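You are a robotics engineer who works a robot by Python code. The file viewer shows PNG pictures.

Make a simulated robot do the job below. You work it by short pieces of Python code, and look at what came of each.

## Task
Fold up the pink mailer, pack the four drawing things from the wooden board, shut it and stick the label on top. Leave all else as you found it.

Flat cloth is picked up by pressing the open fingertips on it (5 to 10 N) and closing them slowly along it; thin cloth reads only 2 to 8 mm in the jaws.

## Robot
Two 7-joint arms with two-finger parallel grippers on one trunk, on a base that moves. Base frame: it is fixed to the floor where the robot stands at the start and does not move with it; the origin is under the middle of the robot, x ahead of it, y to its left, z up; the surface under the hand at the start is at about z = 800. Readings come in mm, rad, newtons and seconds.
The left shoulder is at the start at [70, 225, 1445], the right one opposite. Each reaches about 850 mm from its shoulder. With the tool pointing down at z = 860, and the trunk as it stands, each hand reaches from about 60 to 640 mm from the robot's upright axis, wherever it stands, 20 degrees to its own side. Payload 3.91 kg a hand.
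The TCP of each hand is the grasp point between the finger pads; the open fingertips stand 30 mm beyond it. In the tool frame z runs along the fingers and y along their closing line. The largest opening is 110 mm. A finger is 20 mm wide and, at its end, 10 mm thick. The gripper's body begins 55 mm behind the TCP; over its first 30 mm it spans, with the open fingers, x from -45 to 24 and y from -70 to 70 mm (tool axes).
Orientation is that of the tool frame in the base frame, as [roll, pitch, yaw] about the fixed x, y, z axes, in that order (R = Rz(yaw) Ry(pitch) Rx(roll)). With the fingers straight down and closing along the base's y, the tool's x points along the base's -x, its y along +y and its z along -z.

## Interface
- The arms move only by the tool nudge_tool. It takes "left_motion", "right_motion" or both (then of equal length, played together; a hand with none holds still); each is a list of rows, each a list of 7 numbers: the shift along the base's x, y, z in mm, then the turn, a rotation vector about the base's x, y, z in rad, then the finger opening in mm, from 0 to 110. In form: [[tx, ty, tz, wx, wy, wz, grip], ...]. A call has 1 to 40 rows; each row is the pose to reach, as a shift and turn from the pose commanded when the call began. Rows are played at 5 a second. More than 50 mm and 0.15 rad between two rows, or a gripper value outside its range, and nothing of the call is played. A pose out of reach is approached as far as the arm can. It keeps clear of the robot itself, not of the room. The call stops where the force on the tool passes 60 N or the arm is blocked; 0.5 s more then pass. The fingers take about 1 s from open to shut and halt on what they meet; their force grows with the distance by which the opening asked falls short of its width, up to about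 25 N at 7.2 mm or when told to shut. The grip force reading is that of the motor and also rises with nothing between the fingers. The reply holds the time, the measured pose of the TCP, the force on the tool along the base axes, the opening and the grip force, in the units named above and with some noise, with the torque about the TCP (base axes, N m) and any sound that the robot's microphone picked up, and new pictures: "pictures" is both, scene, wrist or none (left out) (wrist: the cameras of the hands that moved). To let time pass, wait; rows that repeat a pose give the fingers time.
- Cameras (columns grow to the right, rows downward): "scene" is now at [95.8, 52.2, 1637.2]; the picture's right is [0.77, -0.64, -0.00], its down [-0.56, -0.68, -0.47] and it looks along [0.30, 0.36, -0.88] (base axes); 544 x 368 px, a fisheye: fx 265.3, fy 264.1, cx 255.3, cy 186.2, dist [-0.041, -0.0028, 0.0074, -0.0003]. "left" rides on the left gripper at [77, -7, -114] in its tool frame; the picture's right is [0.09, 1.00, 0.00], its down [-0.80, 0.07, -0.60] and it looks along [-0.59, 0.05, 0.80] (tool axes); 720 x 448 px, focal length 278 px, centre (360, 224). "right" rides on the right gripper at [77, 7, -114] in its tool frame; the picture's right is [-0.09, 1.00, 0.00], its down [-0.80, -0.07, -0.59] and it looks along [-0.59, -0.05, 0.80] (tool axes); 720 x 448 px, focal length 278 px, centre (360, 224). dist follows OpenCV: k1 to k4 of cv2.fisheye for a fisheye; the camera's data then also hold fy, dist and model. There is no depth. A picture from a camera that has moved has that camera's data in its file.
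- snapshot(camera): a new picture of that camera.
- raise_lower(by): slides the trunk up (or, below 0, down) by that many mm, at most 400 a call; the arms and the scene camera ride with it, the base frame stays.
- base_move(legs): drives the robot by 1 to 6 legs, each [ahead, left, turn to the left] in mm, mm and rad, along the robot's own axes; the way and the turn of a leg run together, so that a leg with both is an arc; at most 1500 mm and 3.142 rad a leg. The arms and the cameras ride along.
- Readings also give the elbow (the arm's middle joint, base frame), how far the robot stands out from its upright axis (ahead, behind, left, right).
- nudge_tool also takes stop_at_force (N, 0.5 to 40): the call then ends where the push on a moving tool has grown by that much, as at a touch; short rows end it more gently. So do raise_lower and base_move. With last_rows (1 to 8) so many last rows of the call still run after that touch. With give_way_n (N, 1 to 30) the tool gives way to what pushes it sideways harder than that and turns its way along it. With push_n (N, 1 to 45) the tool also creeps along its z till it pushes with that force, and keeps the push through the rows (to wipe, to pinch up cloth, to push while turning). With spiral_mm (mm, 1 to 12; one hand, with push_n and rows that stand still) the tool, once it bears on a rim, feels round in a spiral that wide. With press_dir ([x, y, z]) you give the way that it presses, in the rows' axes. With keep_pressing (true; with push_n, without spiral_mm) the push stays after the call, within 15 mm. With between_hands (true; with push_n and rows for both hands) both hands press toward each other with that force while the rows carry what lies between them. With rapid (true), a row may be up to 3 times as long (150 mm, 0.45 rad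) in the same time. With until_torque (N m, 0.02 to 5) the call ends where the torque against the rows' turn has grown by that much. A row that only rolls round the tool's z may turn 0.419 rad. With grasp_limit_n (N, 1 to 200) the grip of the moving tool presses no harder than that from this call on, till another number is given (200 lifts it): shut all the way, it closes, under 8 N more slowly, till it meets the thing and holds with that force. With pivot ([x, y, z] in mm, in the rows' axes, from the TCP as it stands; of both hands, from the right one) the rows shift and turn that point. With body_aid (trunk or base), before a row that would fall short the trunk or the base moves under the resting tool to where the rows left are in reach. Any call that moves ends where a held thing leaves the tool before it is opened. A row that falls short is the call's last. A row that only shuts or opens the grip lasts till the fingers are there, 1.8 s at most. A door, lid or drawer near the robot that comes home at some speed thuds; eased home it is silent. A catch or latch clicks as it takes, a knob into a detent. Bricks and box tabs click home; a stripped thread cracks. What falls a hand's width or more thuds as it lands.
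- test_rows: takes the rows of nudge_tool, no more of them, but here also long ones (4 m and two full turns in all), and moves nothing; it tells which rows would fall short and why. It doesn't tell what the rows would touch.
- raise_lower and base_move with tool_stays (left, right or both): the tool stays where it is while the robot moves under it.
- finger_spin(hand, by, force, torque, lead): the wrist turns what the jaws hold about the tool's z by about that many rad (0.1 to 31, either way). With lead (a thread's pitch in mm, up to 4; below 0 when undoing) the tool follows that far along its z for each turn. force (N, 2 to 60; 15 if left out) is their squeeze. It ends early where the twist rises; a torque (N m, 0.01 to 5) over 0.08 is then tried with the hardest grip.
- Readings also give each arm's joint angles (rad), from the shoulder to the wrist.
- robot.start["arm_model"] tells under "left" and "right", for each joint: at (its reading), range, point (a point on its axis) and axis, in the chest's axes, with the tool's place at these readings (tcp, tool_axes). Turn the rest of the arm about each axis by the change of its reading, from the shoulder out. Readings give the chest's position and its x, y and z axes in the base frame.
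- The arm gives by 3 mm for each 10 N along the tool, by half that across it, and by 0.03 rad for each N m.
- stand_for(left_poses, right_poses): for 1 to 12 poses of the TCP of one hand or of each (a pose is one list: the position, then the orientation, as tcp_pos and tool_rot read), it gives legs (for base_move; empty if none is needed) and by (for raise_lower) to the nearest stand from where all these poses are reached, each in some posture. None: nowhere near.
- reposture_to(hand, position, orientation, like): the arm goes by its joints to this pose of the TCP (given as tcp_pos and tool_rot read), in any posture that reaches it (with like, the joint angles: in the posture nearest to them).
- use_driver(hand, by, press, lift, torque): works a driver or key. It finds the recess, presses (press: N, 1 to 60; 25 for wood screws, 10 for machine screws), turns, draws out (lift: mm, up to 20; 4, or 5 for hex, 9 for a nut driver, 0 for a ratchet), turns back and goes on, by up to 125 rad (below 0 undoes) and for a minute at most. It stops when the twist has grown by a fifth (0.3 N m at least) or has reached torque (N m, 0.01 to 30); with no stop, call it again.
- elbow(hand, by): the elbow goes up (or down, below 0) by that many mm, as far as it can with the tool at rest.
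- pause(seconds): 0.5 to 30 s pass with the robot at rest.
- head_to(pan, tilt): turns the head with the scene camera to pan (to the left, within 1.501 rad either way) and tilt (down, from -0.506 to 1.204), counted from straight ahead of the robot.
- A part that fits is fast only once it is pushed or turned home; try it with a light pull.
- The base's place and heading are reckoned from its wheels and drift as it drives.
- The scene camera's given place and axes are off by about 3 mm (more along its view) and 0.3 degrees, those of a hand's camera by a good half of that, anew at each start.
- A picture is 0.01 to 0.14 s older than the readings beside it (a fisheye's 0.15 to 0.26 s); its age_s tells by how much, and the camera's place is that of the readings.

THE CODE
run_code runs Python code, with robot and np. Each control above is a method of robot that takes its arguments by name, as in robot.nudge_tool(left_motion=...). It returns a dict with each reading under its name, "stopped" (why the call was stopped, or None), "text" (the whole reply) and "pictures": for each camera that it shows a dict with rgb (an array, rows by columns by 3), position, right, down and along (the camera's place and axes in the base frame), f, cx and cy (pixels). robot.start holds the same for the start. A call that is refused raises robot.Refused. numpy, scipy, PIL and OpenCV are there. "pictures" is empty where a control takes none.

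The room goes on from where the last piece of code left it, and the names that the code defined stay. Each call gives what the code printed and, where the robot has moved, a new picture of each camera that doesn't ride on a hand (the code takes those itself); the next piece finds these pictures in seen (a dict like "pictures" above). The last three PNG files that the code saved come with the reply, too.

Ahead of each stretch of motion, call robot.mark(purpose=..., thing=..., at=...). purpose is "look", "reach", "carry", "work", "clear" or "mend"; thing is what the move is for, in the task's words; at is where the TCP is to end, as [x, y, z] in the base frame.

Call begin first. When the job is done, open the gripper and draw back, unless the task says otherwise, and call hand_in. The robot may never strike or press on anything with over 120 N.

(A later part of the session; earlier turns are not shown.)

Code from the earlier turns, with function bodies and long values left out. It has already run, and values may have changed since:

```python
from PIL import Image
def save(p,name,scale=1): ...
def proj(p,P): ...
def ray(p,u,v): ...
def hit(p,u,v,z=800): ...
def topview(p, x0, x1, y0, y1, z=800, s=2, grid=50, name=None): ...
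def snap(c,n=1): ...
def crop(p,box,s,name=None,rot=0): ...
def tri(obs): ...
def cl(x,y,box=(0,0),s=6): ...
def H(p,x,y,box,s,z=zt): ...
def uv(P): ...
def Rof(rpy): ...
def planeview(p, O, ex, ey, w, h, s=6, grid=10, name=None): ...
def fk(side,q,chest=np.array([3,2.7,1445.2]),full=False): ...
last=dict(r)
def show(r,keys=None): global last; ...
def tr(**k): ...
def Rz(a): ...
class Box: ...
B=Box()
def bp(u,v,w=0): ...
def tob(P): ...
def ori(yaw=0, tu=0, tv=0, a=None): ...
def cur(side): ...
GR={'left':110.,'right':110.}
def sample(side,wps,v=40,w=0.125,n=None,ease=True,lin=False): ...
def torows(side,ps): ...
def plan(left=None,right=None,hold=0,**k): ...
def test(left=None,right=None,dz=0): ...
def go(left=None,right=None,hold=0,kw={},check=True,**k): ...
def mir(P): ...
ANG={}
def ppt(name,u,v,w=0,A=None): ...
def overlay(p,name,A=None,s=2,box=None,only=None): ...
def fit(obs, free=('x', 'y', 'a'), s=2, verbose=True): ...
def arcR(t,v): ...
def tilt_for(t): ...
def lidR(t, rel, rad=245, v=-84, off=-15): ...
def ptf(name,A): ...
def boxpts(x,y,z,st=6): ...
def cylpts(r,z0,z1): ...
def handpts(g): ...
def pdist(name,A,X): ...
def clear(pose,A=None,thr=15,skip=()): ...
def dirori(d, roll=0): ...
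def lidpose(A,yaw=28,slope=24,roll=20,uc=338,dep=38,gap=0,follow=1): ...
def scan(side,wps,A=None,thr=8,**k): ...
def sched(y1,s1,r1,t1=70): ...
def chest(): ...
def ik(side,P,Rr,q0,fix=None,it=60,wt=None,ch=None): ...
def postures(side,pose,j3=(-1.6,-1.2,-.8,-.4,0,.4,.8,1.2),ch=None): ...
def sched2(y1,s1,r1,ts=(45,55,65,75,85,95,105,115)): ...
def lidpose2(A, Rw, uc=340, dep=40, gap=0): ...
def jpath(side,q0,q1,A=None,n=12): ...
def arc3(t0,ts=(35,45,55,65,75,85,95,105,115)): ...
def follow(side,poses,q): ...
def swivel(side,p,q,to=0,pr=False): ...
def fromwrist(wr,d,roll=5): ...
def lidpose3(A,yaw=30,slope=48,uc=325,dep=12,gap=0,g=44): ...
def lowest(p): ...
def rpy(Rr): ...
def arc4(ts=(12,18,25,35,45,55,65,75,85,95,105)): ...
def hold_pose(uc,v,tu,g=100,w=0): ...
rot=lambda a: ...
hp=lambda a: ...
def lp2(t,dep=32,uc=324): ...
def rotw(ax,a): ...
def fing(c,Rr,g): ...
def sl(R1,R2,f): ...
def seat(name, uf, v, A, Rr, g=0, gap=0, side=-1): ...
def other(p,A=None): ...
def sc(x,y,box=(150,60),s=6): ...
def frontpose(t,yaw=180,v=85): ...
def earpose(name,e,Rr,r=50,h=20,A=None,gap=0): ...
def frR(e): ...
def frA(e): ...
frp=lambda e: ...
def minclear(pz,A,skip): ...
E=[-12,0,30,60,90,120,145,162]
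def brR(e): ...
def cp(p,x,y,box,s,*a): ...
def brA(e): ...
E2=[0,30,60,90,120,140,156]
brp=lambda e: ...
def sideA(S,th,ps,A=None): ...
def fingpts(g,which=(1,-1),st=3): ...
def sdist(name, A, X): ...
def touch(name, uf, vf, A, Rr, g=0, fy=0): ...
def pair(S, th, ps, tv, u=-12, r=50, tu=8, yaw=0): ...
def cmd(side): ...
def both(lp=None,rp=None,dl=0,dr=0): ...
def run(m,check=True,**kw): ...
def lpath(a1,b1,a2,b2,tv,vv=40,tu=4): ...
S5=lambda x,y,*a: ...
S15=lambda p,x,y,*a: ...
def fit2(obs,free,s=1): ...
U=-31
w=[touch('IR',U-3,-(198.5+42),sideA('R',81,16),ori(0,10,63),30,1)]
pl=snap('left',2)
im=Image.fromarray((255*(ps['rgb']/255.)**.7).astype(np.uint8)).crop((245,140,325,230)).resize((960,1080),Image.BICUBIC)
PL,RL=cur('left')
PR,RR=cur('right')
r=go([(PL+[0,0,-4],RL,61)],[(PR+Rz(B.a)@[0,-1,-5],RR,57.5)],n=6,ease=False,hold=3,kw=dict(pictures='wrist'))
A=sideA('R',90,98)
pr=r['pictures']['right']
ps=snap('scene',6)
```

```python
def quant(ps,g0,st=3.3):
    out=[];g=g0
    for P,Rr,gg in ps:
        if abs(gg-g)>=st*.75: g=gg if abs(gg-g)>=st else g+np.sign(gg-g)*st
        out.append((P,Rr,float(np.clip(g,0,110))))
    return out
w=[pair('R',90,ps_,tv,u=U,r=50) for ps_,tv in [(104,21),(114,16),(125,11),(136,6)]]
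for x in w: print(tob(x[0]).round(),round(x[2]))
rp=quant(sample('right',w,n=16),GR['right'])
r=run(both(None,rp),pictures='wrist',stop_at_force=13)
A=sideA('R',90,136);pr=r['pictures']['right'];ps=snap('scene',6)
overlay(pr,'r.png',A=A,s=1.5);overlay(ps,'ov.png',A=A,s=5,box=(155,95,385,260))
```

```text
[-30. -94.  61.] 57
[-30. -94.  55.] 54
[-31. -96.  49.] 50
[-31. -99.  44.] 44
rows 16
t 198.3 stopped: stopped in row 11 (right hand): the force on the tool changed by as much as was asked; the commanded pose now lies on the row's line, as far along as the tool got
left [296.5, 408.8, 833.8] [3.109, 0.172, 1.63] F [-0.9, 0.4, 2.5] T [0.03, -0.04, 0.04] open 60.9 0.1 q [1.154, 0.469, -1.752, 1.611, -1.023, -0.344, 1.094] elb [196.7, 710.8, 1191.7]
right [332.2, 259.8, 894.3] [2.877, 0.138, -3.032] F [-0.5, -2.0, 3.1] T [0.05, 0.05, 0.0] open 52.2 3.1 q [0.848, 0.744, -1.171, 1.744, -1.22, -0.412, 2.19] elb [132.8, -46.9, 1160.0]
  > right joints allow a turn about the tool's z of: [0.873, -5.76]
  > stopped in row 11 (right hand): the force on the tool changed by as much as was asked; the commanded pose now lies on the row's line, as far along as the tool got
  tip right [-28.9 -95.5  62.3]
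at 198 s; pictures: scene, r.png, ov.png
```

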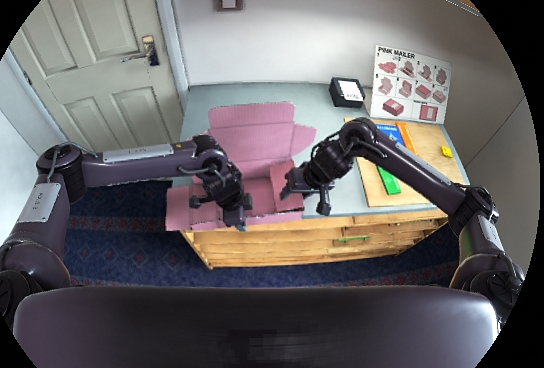

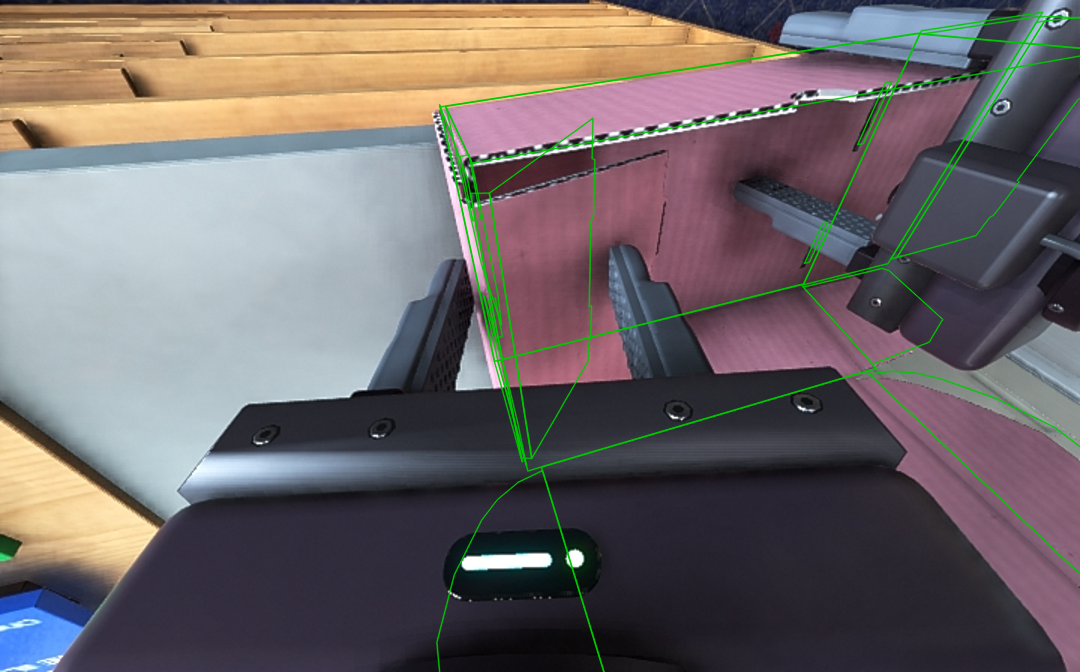

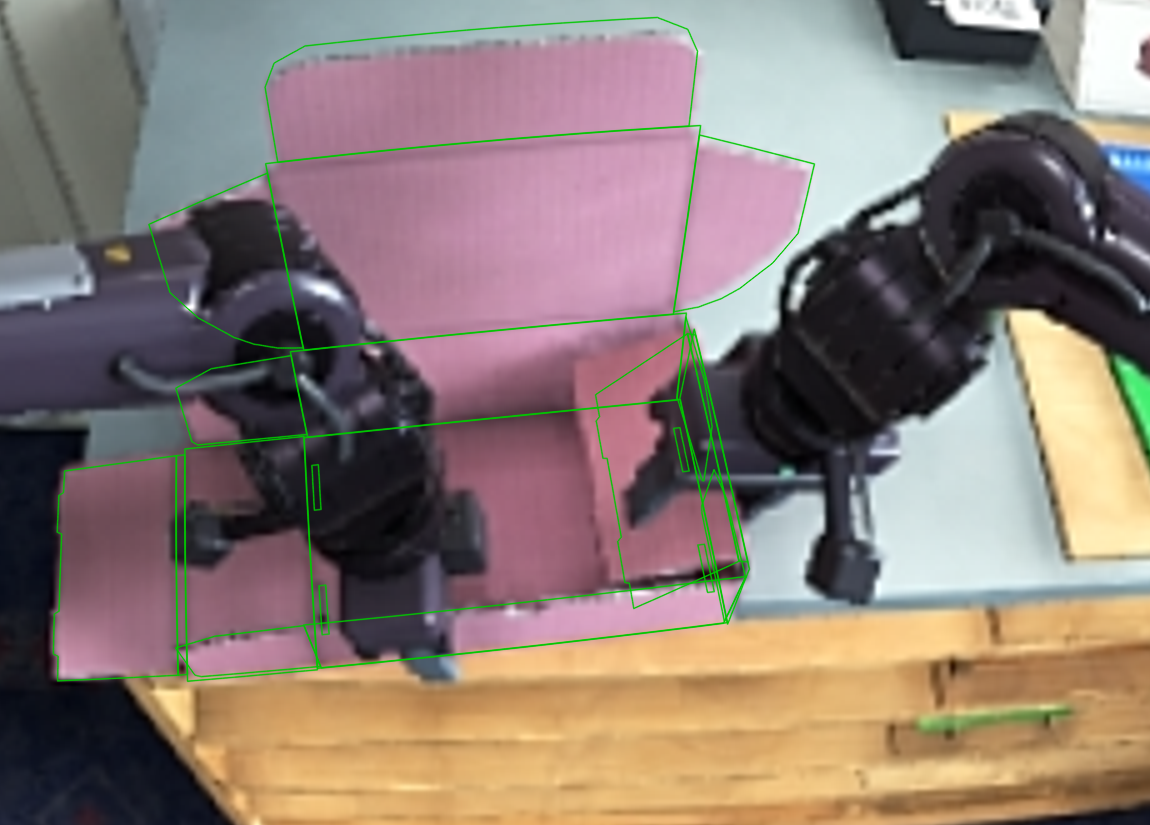

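```python
pr=snap('right',8);ps=snap('scene',12)
gam=lambda p,g=.6:Image.fromarray((255*(p['rgb']/255.)**g).astype(np.uint8))
gam(pr,.55).crop((430,130,720,340)).resize((1160,840),Image.BICUBIC).save('c.png')
gam(pr,.55).crop((270,50,470,200)).resize((1200,900),Image.BICUBIC).save('c3.png')
gam(ps,.7).crop((245,140,325,230)).resize((960,1080),Image.BICUBIC).save('c2.png')
```

```text
at 198 s; pictures: c.png, c3.png, c2.png
```

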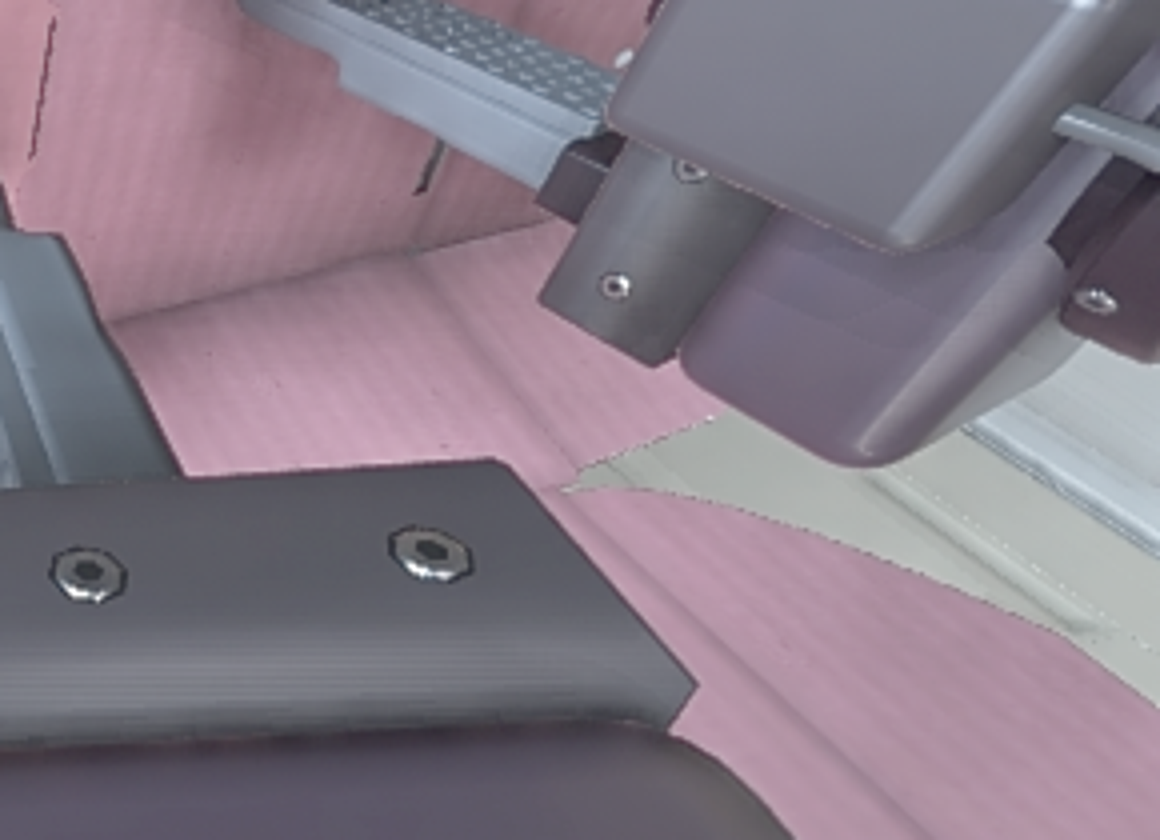

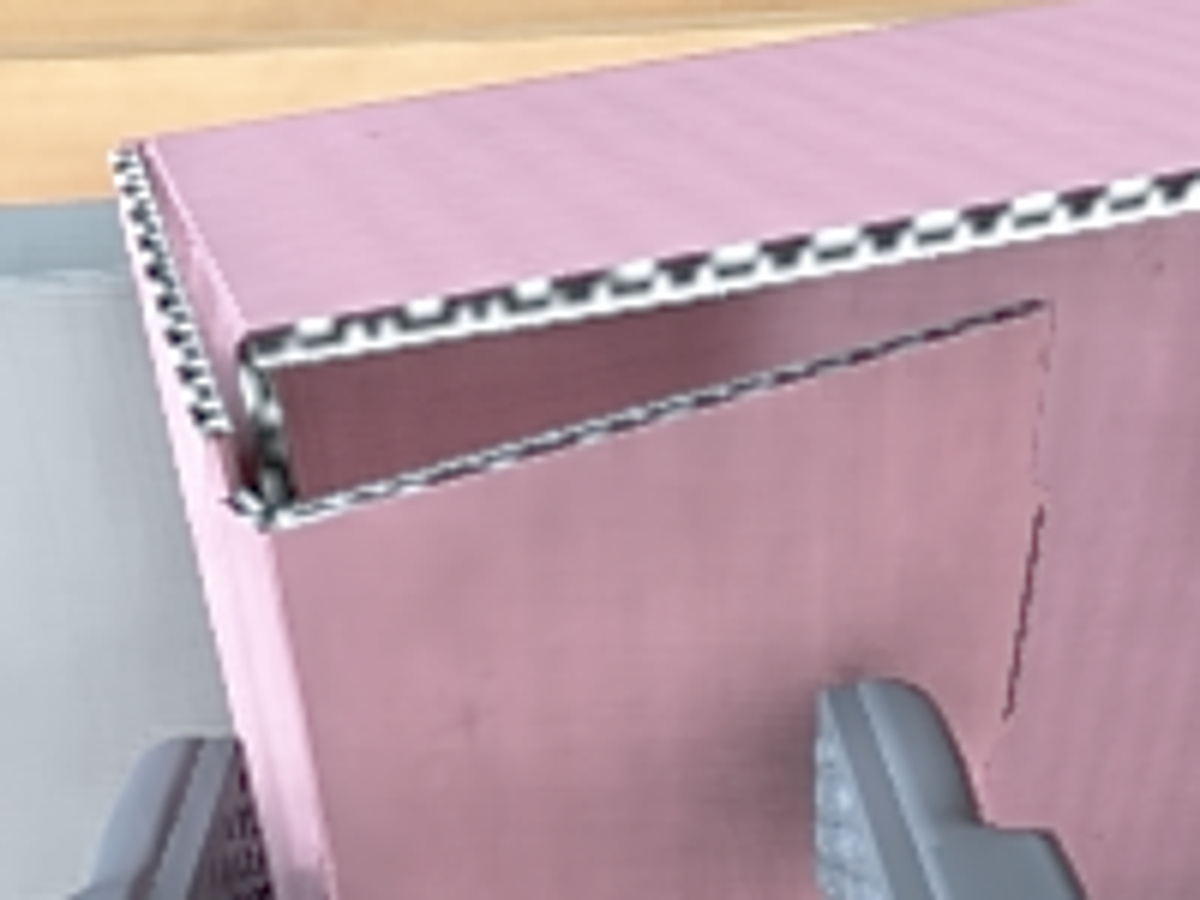

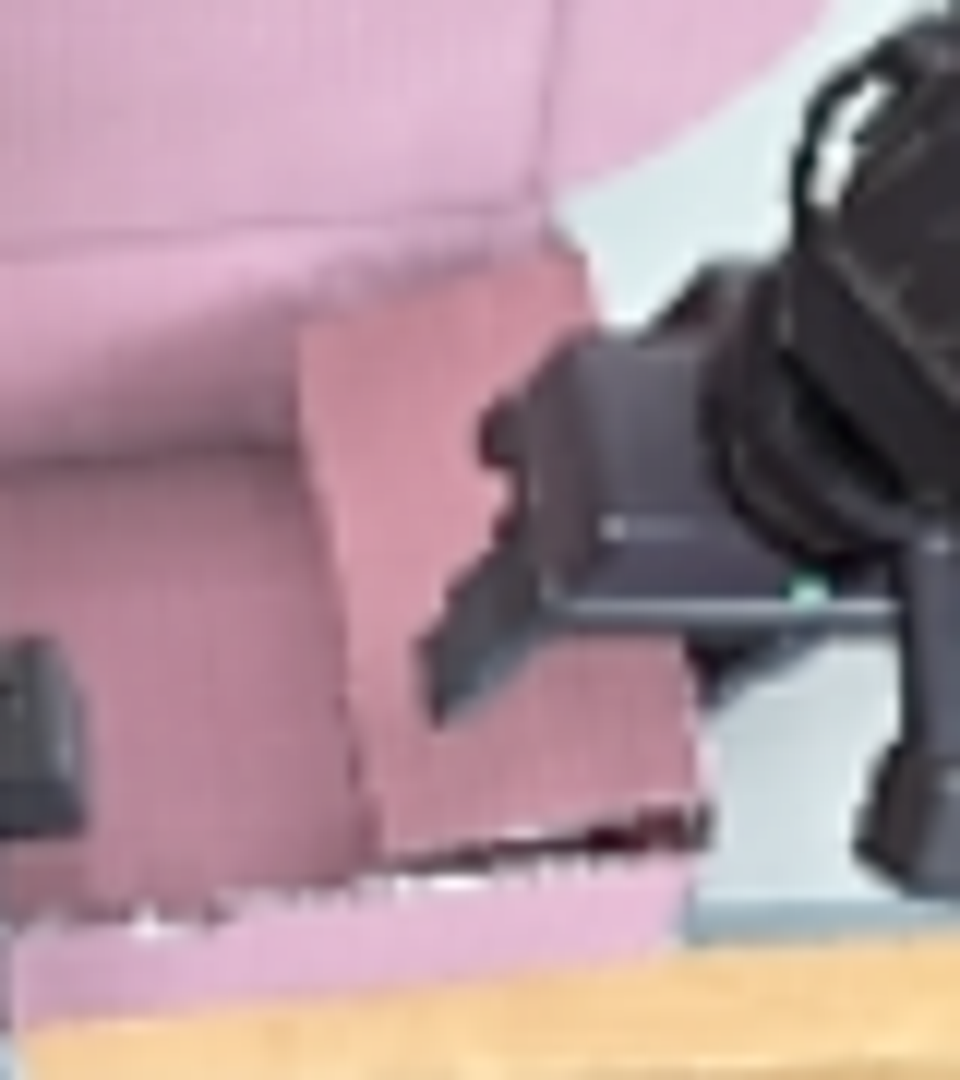

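```python
C1=lambda x,y,*a:(pr,430+x/4,130+y/4,*a);C3=lambda x,y,*a:(pr,270+x/6,50+y/6,*a);C2=lambda x,y,*a:(ps,245+x/12,140+y/12,*a)
ANG.update(OR=89,SR=55,IR=55)
obs=[C1(412,255,'base',76.3,115.3),C1(562,488,'Bk',152.3,107.5,-1.5),C1(583,468,'Bk',149,115.3,-1.5),C1(420,192,'base',56,111.5),C3(125,152,'base',-77,-117.5,-1.5),C3(252,345,'F',-150,-115.3,-1.5),C3(215,428,'OR',-77.2,-193,-1.5),C3(268,518,'IR',-73,-198.5,-1.5),C3(1048,305,'IR',-70.6,-272,-1.5),
C2(300,330,'IR',70.6,-272,-3),C2(535,208,'Bk',152.3,-107.5),C2(385,855,'IR',-70.6,-272,-3)]
fit2(obs,('x','y','a','F','Bk','OR','SR','IR'))
overlay(pr,'r.png',s=1.5)
print(tob(cur('right')[0]),clear((*cur('right'),52.2),thr=8))
```

```text
{'x': 354.6, 'y': 364.9, 'a': 6.7, 'F': 86.3, 'Bk': 78.3, 'OR': 90.1, 'SR': 4.3, 'IR': 103.3} err mm [2.3 0.7 0.4 0.1 1.7 0.1 0.9 1.3 0.8 0.8 1.2 0.7]
[-30.50765269 -93.98594456  62.31930823] {'fing-FR': 2.0, 'fing-OR': 0.0, 'fing-SR': 4.3, 'fing-IR': 0.0}
at 198 s; pictures: r.png
```

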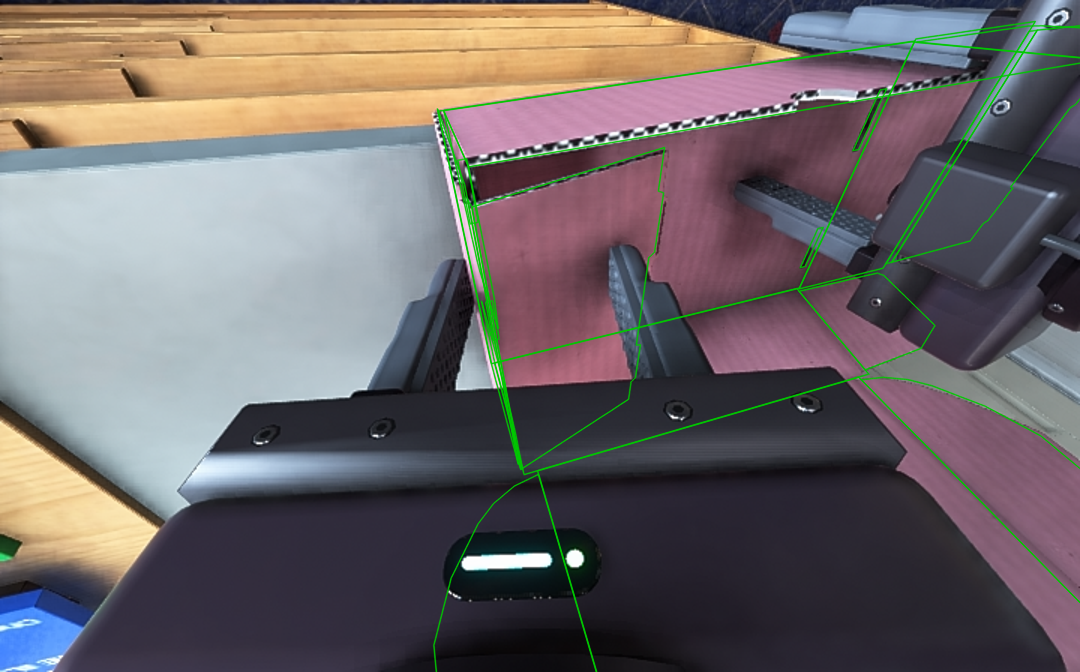

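```python
ANG.update(SR=27,IR=82,Bk=79,lid=8,F=80,FL=0,BL=0)
def flA(e): return dict(ANG,F=80+np.interp(e,[0,40,90,160],[5,5,1,-2]),FL=e)
def flR(e): return ori(-90,np.interp(e,[0,90,158],[10,8,-4]),np.interp(e,[0,90,158],[-10,-18,-14]))
def flp(e,g=50):
    Rr=flR(e);fy=-int(np.sign(Rr[:,1]@(Rz(B.a)@[1,0,0])))
    return touch('FL',-(76.3+20),115.3+50,flA(e),Rr,g,fy)
EF=(0,30,60,90,120,142,158)
for e in EF:
    pz=flp(e);print(e,tob(pz[0]).round(),clear(pz,flA(e),14))
PL,RL=cur('left');t=tob(PL);print(t)
wl0=[(bp(t[0]-4,t[1]+6,14),ori(-90,3,-10),61,10),(bp(-59,110,20),ori(-90,8,-10),57,25),(flp(0)[0]+Rz(B.a)@[-2,0,0],flR(0),50,25)]
scan('left',wl0,A=dict(ANG,F=84),thr=6)
wl=wl0+[flp(e)+(18,) for e in EF[1:]]
lp=sample('left',wl);print(len(lp),tr(**both(lp)));print(np.round(follow('left',lp,last['left_joint angles'])[0],2))
```

```text
0 [-56. 166.  24.] {'fing-FL': 0.5}
30 [-34. 164.  26.] {'fing-FL': 0.0}
60 [-13. 152.  28.] {'fing-FL': 0.0}
90 [ -1. 127.  32.] {'fing-FL': 0.0}
120 [ -2. 101.  30.] {'fing-FL': 0.0}
142 [-12.  83.  27.] {'fing-FL': 0.0}
158 [-24.  72.  23.] {'fing-FL': 0.0}
[-51.90048632  45.17208733   0.95836477]
  row 1 [-53.  46.   6.] {'fing-base': 5.0, 'fing-F': 0.0}
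  row 2 [-55.  50.  13.] {'fing-F': 2.3}
  row 3 [-57.  61.  16.] {'fing-F': 5.5}
  row 6 [-59. 133.  22.] {'fing-FL': 5.3}
  row 7 [-59. 155.  24.] {'fing-FL': 3.3}
  row 8 [-58. 166.  24.] {'fing-FL': 2.1}
15 every row is in reach
[ 1.21  0.56 -1.72  1.56 -1.03 -0.11  1.04]
at 198 s; pictures: scene
```

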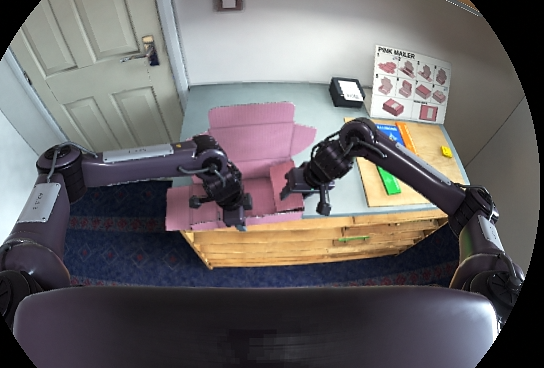

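```python
PR,RR=cur('right')
rp=sample('right',[(PR+[0,0,-5.5],RR,GR['right'])],n=3,ease=False)
GR['right']=52.2;rp=[(a,b,52.2) for a,b,c in rp]
pe=flp(158)
robot.mark(purpose='work',thing='front left ear of the pink mailer',at=list(map(float,pe[0]-30*pe[1][:,2])))
r=run(both(lp,rp,dl=2),pictures='wrist')
A=flA(158);pr=r['pictures']['right'];pl=r['pictures']['left'];ps=snap('scene',4)
overlay(pr,'r.png',A=A,s=1.5);overlay(pl,'l.png',A=A,s=1.5);overlay(ps,'ov.png',A=A,s=5,box=(155,95,385,260))
```

```text
rows 17
t 202.3 stopped: None
left [323.2, 439.9, 854.9] [-3.071, 0.247, 1.696] F [0.3, 0.4, -0.6] T [-0.01, -0.02, -0.03] open 50.8 0.1 q [1.197, 0.565, -1.712, 1.566, -1.035, -0.131, 1.035] elb [192.2, 736.6, 1207.3]
right [331.3, 260.1, 887.1] [2.882, 0.144, -3.028] F [0.6, -0.6, 4.1] T [0.08, 0.0, -0.04] open 52.1 0.6 q [0.838, 0.742, -1.18, 1.737, -1.201, -0.426, 2.173] elb [132.6, -45.5, 1153.5]
  > left joints allow a turn about the tool's z of: [4.363, -2.094]
  > right joints allow a turn about the tool's z of: [0.873, -5.76]
  tip left [-24.5  70.8  22.6]
  tip right [-31.2 -93.7  55.1]
at 202 s; pictures: scene, r.png, l.png, ov.png
```

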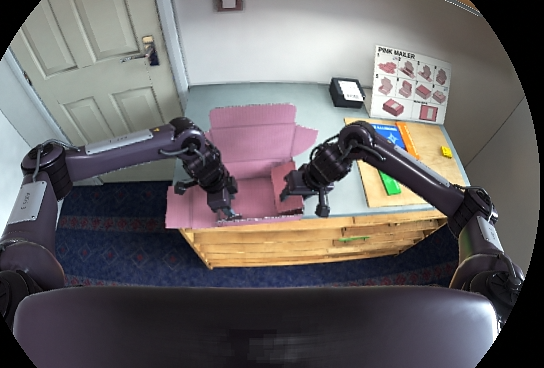

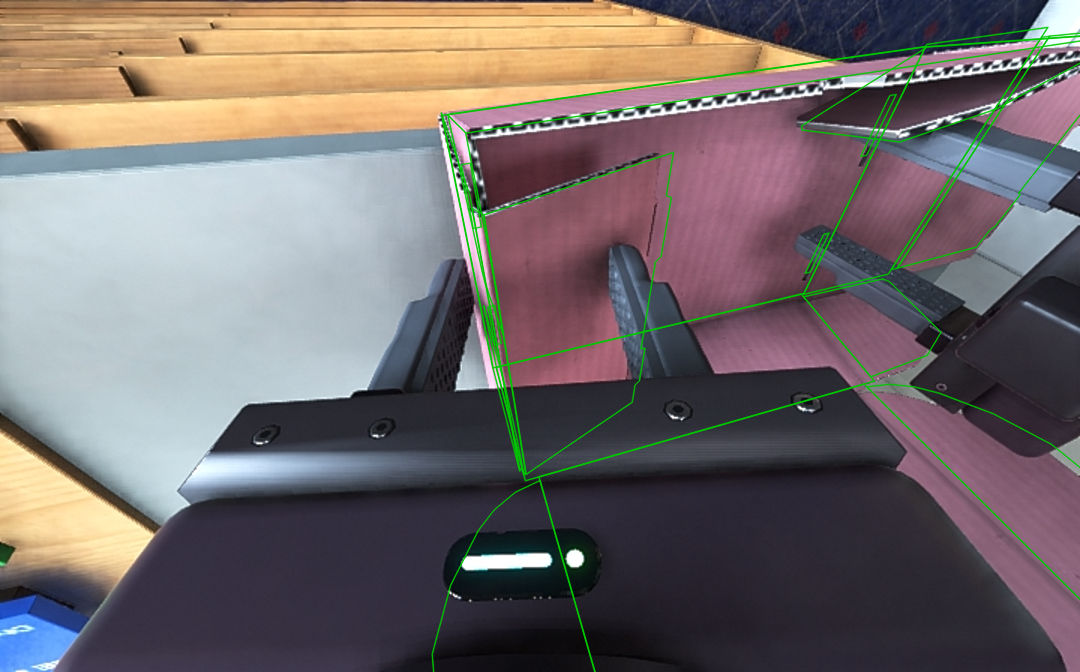

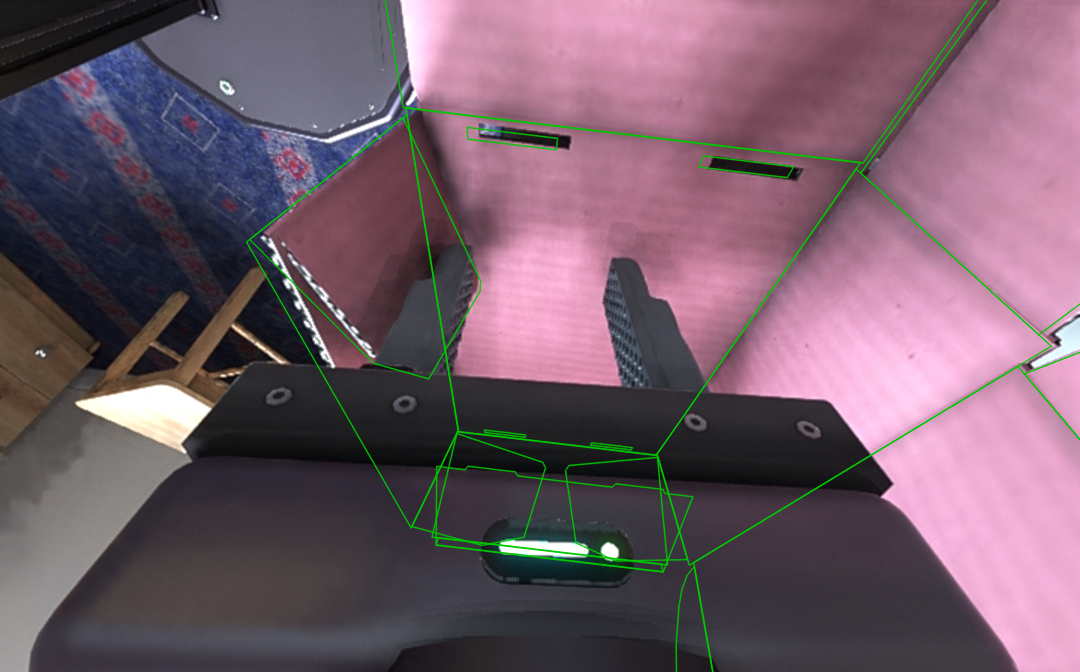

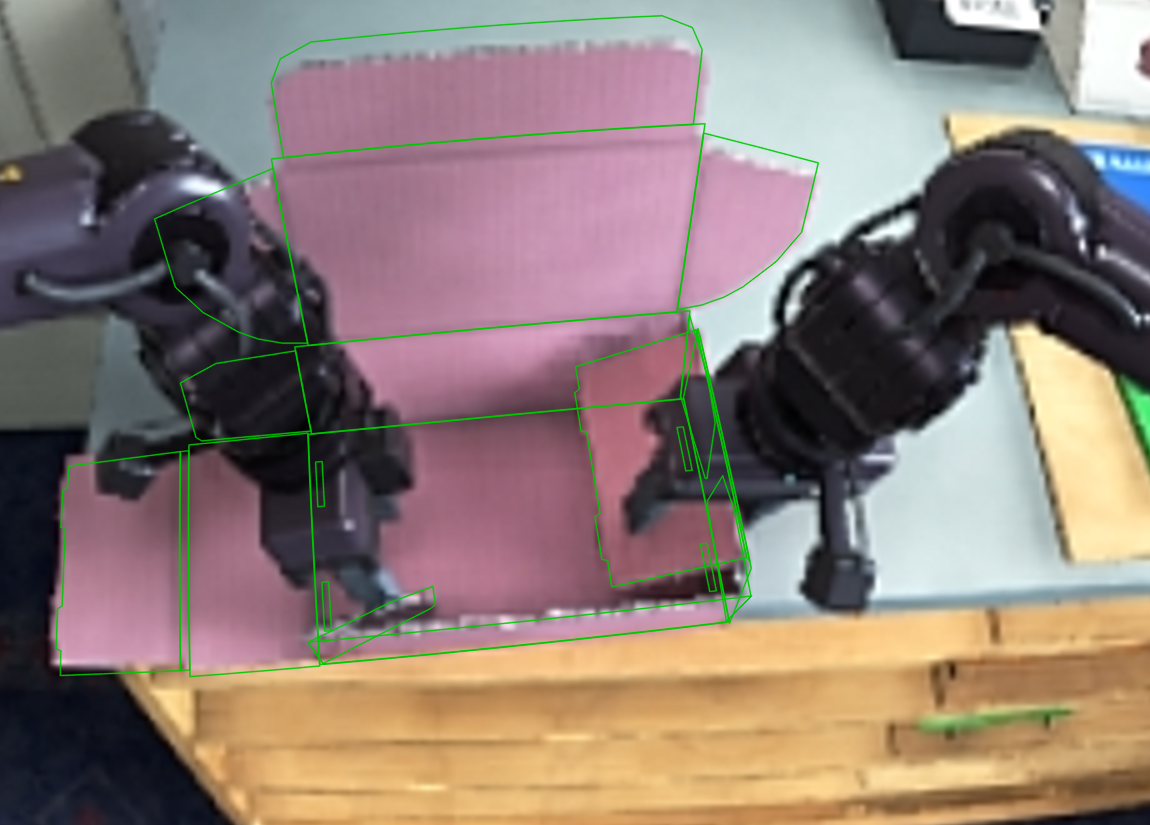

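```python
ANG['FL']=155
obs=[S15(pl,480,130,'base',-56,111.5),S15(pl,570,143,'base',-25,111.5),S15(pl,712,163,'base',25,111.5),S15(pl,798,175,'base',56,111.5),S15(pl,262,235,'F',-150,115.3,-1.5),S15(pl,1025,368,'Bk',152.3,107.5),S15(pl,374,357,'FL',-145.5,163,-1.5),
S15(pr,443,116,'base',-77,-117.5,-1.5),S15(pr,470,131,'F',-150,-115.3,-1.5),S15(pr,660,154,'IR',-70.6,-272,-1.5),S15(pr,900,134,'FL',-132.6,187,-1.5),S15(pr,799,124,'FL',-83.6,187,-1.5),S15(pr,484,213,'IR',-73,-198.5,-1.5),
S5(702,140,'lid',303.6,-107.5),S5(822,175,'DR',271,-173),S5(52,663,'IL',-70.6,272),S5(68,455,'IL',70.6,272)]
fit2(obs,('x','y','a','F','Bk','lid','FL','IR'))
def blA(e): return dict(ANG,FL=88,Bk=ANG['Bk']+np.interp(e,[0,40,90,160],[2,3,0,-1]),BL=e)
def blR(e): return ori(-np.interp(e,E,[70,70,60,45,22,3,0,0]),np.interp(e,E,[4,4,7,14,15,13,18,20]),-np.interp(e,E,[54,54,53,46,38,20,12,10]))
blp=lambda e:earpose('BL',e,blR(e),r=52,h=np.interp(e,[0,60,120],[30,30,20]),A=blA(e))
for e in E2:
    pz=blp(e);print(e,tob(pz[0]).round(),clear(pz,blA(e),16))
b0=(bp(107,168,29),blR(0),0)
w1=[flp(138)+(15,),flp(108)+(18,),flp(78)+(22,),(bp(5,190,36),ori(-80,5,-35),20),(bp(58,218,38),ori(-74,4,-47),0),(bp(102,206,36),b0[1],0,25),b0+(20,)]
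scan('left',w1,A=dict(ANG,FL=88),thr=12)
lp=sample('left',w1+[blp(e)+(18,) for e in E2]);print(len(lp),tr(**both(lp)));print(np.round(follow('left',sample('left',w1),last['left_joint angles'])[0],2))
```

```text
{'x': 357.1, 'y': 365.6, 'a': 5.9, 'F': 78.3, 'Bk': 80.1, 'lid': 10.8, 'FL': 164.4, 'IR': 88.5} err mm [0.5 0.3 0.3 1.1 1.1 0.6 1.4 1.1 0.6 0.7 0.4 0.6 2.8 2.3 0.6 2.  1. ]
0 [ 94. 164.  35.] {'fing-BL': 0.0}
30 [ 68. 160.  38.] {'fing-BL': 0.0}
60 [ 37. 153.  26.] {'fing-BL': 0.0}
90 [ 24. 127.  25.] {'fing-BL': 0.0}
120 [ 25. 100.  23.] {'fing-BL': 0.0}
140 [36. 85. 22.] {'fing-BL': 0.0}
156 [47. 77. 19.] {'fing-base': 14.3, 'fing-BL': 0.0}
  row 2 [-12.  82.  27.] {'fing-FL': 11.0}
  row 3 [-6. 94. 29.] {'fing-FL': 0.0}
  row 4 [ -0. 109.  31.] {'fing-FL': 0.0}
  row 5 [ -3. 128.  31.] {'fing-FL': 0.0}
  row 15 [108. 179.  31.] {'fing-BL': 10.5}
  row 16 [107. 168.  29.] {'fing-BL': 3.8}
30 every row is in reach
[ 1.03  0.74 -1.63  0.98 -0.55  0.76  0.83]
at 202 s; pictures: scene
```

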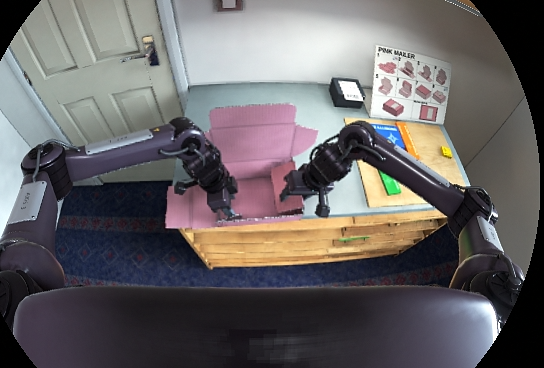

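```python
b0=(bp(110,168,29),blR(0),0)
w1=[flp(150)+(10,),flp(135)+(15,),flp(108)+(18,),flp(78)+(22,),(bp(5,190,36),ori(-80,5,-35),20),(bp(60,218,38),ori(-74,4,-47),0),(bp(105,206,36),b0[1],0,25),b0+(20,)]
lp=sample('left',w1+[blp(e)+(18,) for e in E2])
pe=blp(156)
robot.mark(purpose='work',thing='back left ear of the pink mailer',at=list(map(float,pe[0]-30*pe[1][:,2])))
r=run(both(lp),pictures='wrist')
ANG['FL']=88;A=blA(156);pl=r['pictures']['left'];pr=snap('right',2);ps=snap('scene',4)
overlay(pr,'r.png',A=A,s=1.5);overlay(pl,'l.png',A=A,s=1.5);overlay(ps,'ov.png',A=A,s=5,box=(155,95,385,260))
```

```text
rows 30
t 208.7 stopped: None
left [386.9, 452.4, 850.7] [-2.949, 0.335, -3.005] F [-0.7, -0.1, 1.0] T [0.01, -0.03, -0.01] open 0.1 19.0 q [0.909, 0.604, -1.389, 1.59, -0.904, -0.667, 2.286] elb [154.4, 746.0, 1150.9]
right [331.5, 260.2, 886.7] [2.882, 0.142, -3.028] F [0.1, -0.3, 0.4] T [-0.01, -0.01, -0.02] open 52.1 1.4 q [0.84, 0.738, -1.178, 1.737, -1.206, -0.424, 2.176] elb [133.9, -47.3, 1157.6]
  > left joints allow a turn about the tool's z of: [5.934, -2.967]
  tip left [48.4 77.8 19.6]
at 209 s; pictures: scene, r.png, l.png, ov.png
```

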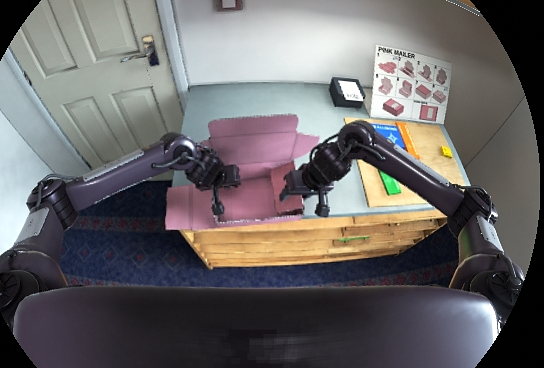

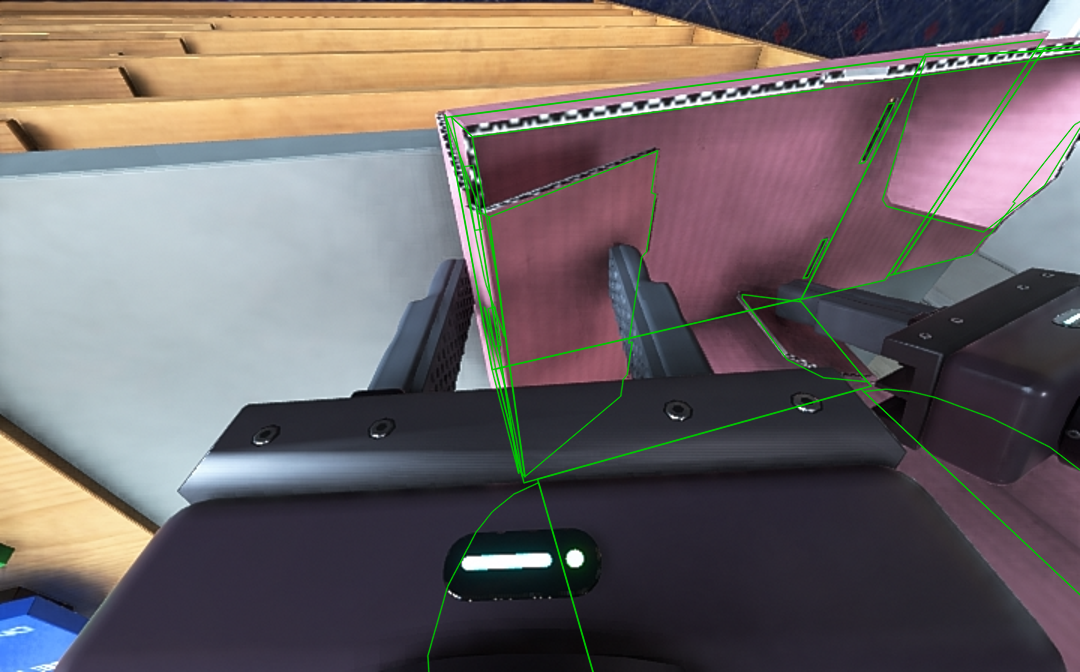

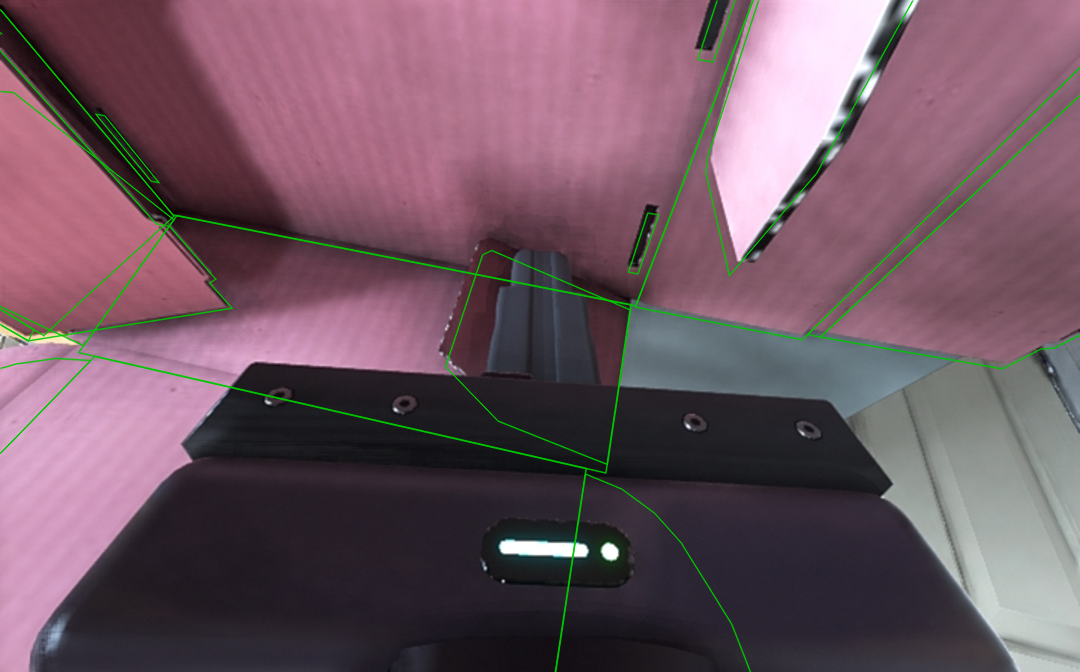

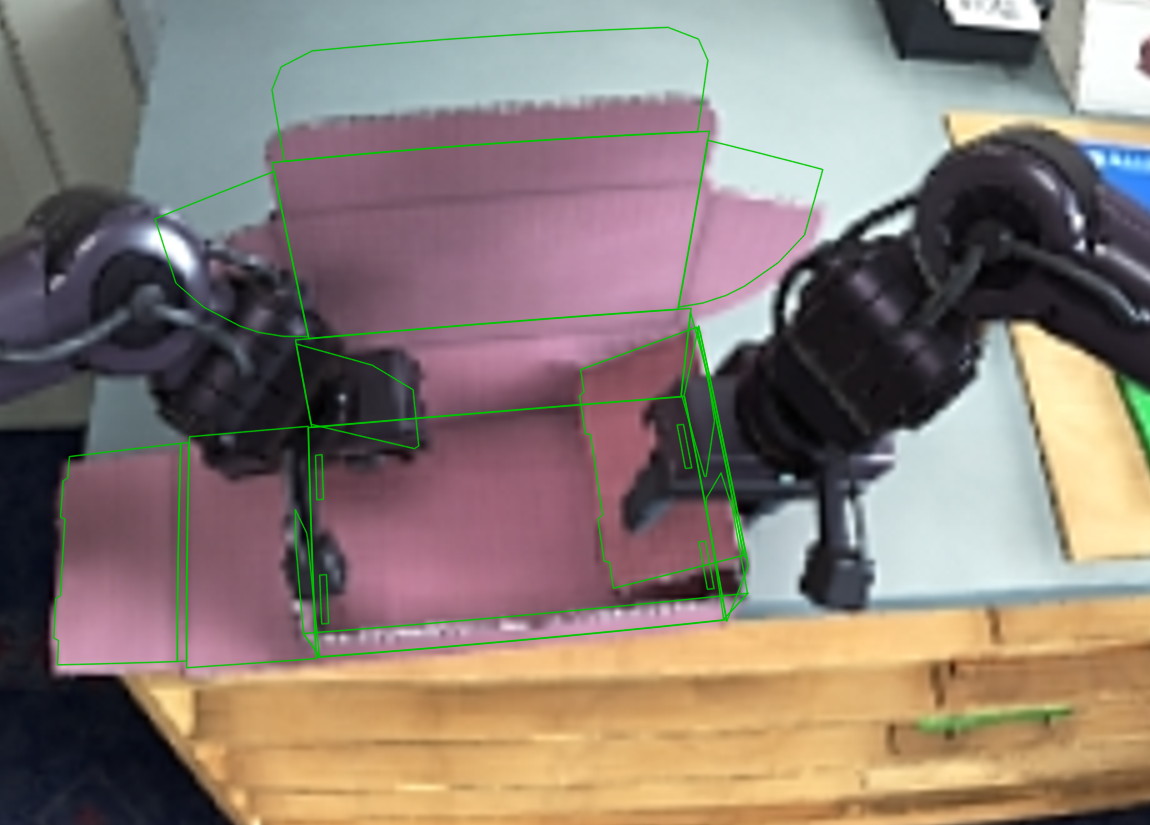

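```python
ANG['BL']=155
obs=[S15(pl,652,206,'base',25,111.5),S15(pl,636,266,'base',56,111.5),S15(pl,704,49,'base',-25,111.5),S15(pl,747,262,'FL',-132.6,187,-1.5),S15(pl,712,157,'FL',-83.6,187,0),S15(pl,477,243,'BL',83.6,187,-1.5),S15(pl,441,356,'BL',132.6,187,-1.5),S15(pl,231,308,'IR',70.6,-272,-1.5),S15(pl,84,344,'Bk',152.3,-107.5),S15(pl,1003,366,'IL',70.6,272),
S15(pr,441,114,'base',-77,-117.5,-1.5),S15(pr,470,130,'F',-150,-115.3,-1.5),S15(pr,657,151,'IR',-70.6,-272,-1.5),S15(pr,990,230,'FL',-132.6,187,0),S15(pr,885,200,'FL',-83.6,187,0),S15(pr,482,210,'IR',-73,-198.5,-1.5),
S5(712,182,'lid',303.6,-107.5),S5(824,212,'DR',271,-173),S5(52,672,'IL',-70.6,272),S5(68,460,'IL',70.6,272)]
fit2(obs,('x','y','a','F','Bk','lid','FL','BL','IR'))
crop(pl,(0,80,180,260),6,'c.png');gam(pr,.55).crop((270,50,470,200)).resize((1200,900),Image.BICUBIC).save('c3.png')
```

```text
{'x': 354.9, 'y': 364.5, 'a': 6.2, 'F': 79.4, 'Bk': 82.8, 'lid': 17.1, 'FL': 86.8, 'BL': 157.8, 'IR': 88.6} err mm [0.7 1.3 0.4 0.9 0.8 2.1 0.7 1.  2.5 2.2 1.3 1.  1.5 2.3 1.5 1.6 2.7 3.2
 2.2 0.8]
at 209 s; pictures: c.png, c3.png
```

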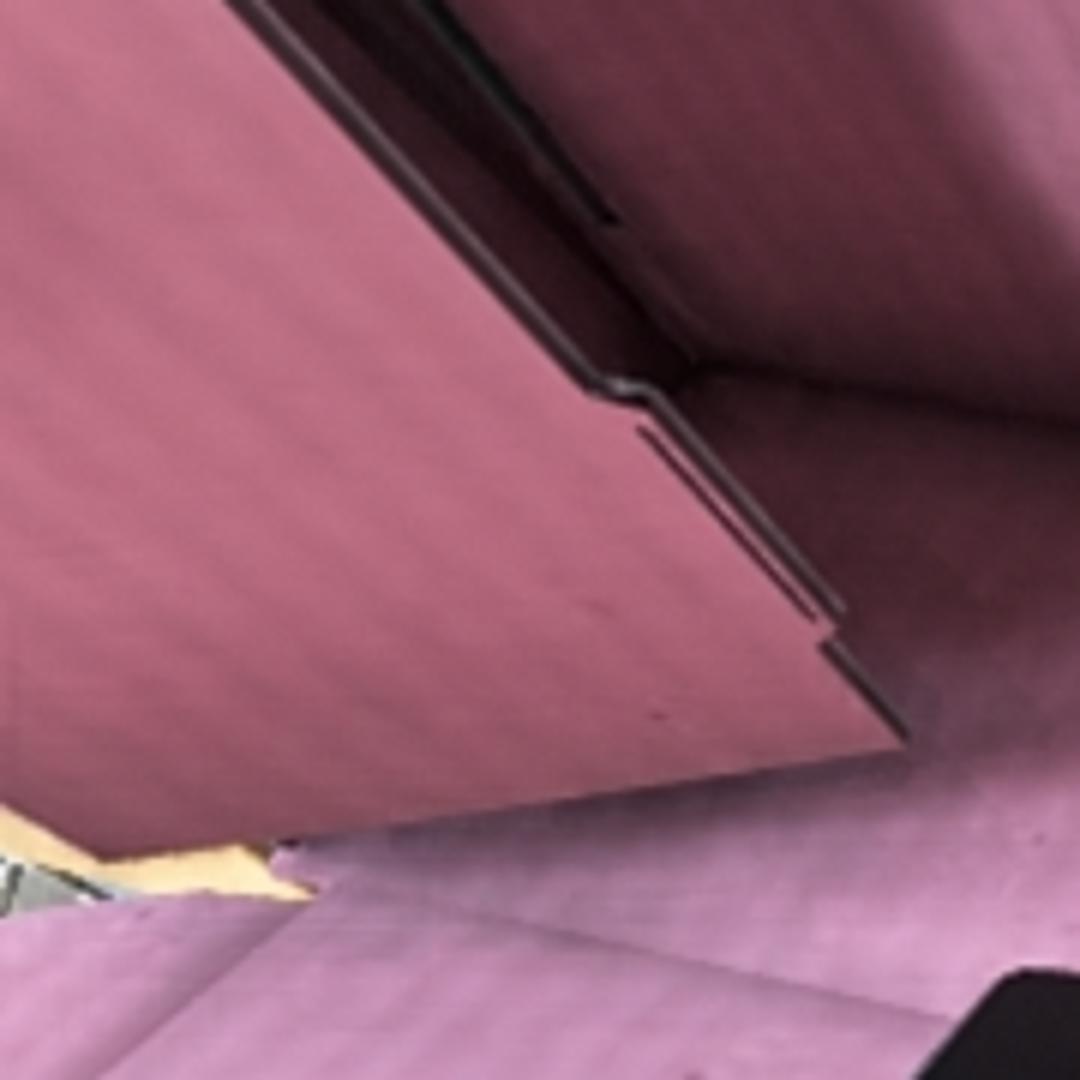

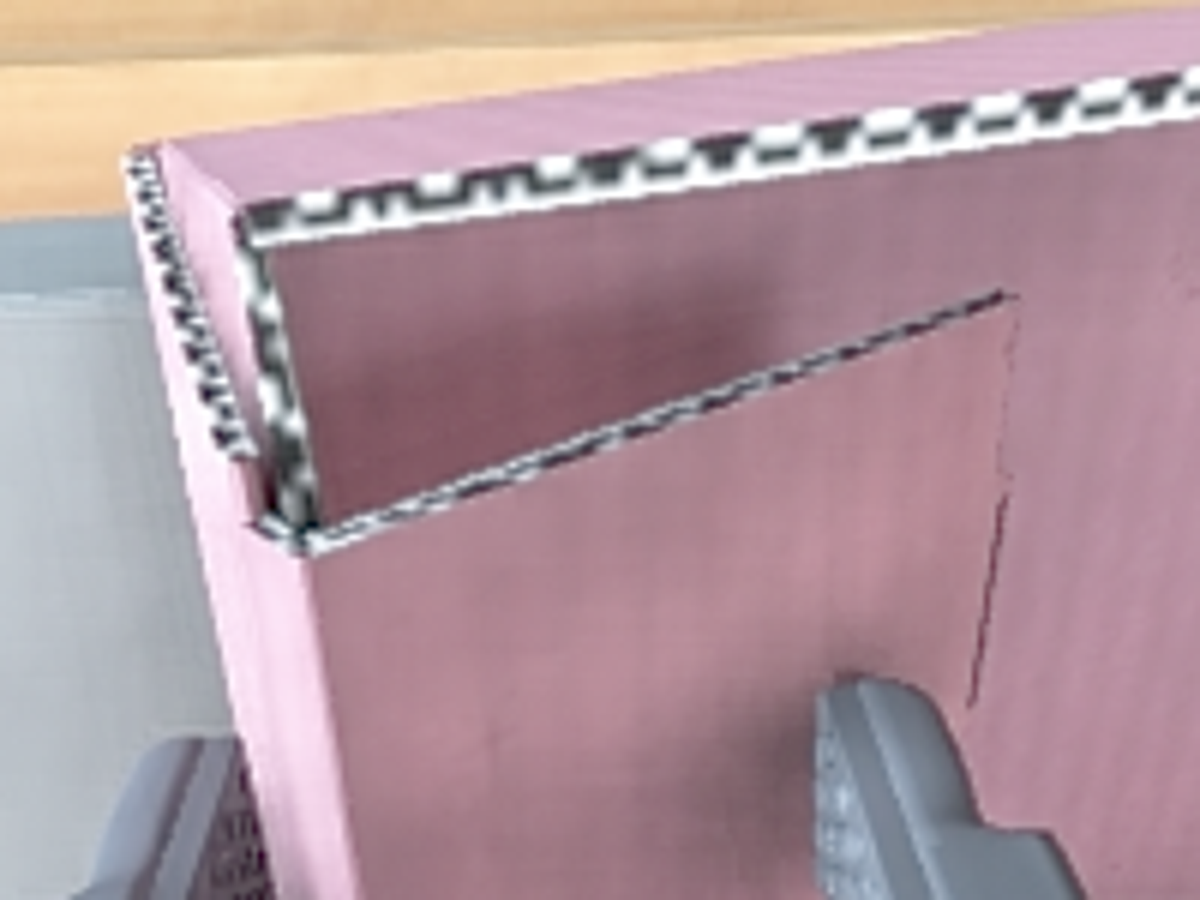

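```python
ANG['lid']=13;ANG['Bk']=81
Rt=ori(-90,0,-3)
w2=[blp(135)+(15,),blp(105)+(18,),earpose('BL',78,ori(-15,17,-28),r=52,h=34,A=ANG)+(20,),(bp(14,158,72),ori(-38,14,-20),25),(bp(-8,140,98),ori(-68,6,-10),70),(bp(-1,118,88),Rt,90,20)]
scan('left',w2,A=dict(ANG,BL=88),thr=10)
lp=sample('left',w2);print(len(lp),np.round(follow('left',lp,last['left_joint angles'])[0],2))
r=robot.pause(seconds=2.0);show(r)
robot.mark(purpose='reach',thing='left ears of the pink mailer',at=list(map(float,bp(-1,118,104))))
r=run(both(lp),pictures='wrist')
ANG['BL']=88;pl=r['pictures']['left'];pr=snap('right',2);ps=snap('scene',4)
overlay(pr,'r.png',s=1.5);overlay(pl,'l.png',s=1.5);overlay(ps,'ov.png',s=5,box=(155,95,385,260))
```

```text
row 1 [43. 81. 20.] {'fing-BL': 8.8}
  row 2 [32. 88. 21.] {'fing-BL': 0.1}
  row 3 [26. 98. 22.] {'fing-BL': 0.0}
  row 4 [ 22. 109.  23.] {'fing-BL': 0.0}
  row 5 [ 27. 123.  28.] {'fing-BL': 0.0}
  row 6 [ 35. 137.  40.] {'fing-BL': 7.4}
18 [ 1.26  0.59 -1.55  1.63 -1.38 -0.24  1.11]
t 210.7 stopped: None
left [386.8, 452.9, 850.6] [-2.947, 0.335, -3.005] F [0.2, -0.2, 0.2] T [0.03, 0.0, -0.02] open 0.1 19.4 q [0.909, 0.606, -1.389, 1.592, -0.901, -0.665, 2.283] elb [150.3, 747.5, 1149.4]
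right [331.4, 260.4, 886.7] [2.882, 0.142, -3.028] F [0.7, 0.6, 1.4] T [0.01, -0.02, -0.06] open 52.1 1.3 q [0.84, 0.74, -1.178, 1.737, -1.206, -0.424, 2.176] elb [133.9, -47.3, 1157.6]
rows 18
t 215.0 stopped: None
left [341.4, 482.7, 919.2] [-3.137, 0.05, 1.678] F [0.4, 0.4, -1.9] T [-0.02, 0.0, 0.0] open 93.1 0.1 q [1.377, 0.576, -1.721, 1.655, -1.283, -0.161, 1.159] elb [207.1, 739.8, 1256.0]
right [331.4, 260.4, 886.7] [2.882, 0.142, -3.028] F [1.0, 0.3, 0.7] T [0.02, -0.02, -0.01] open 51.9 0.2 q [0.836, 0.738, -1.182, 1.733, -1.199, -0.426, 2.169] elb [132.2, -48.9, 1160.8]
  > left joints allow a turn about the tool's z of: [4.538, -1.92]
  tip left [ -0.8 117.4  85.9]
at 215 s; pictures: scene, r.png, l.png, ov.png
```

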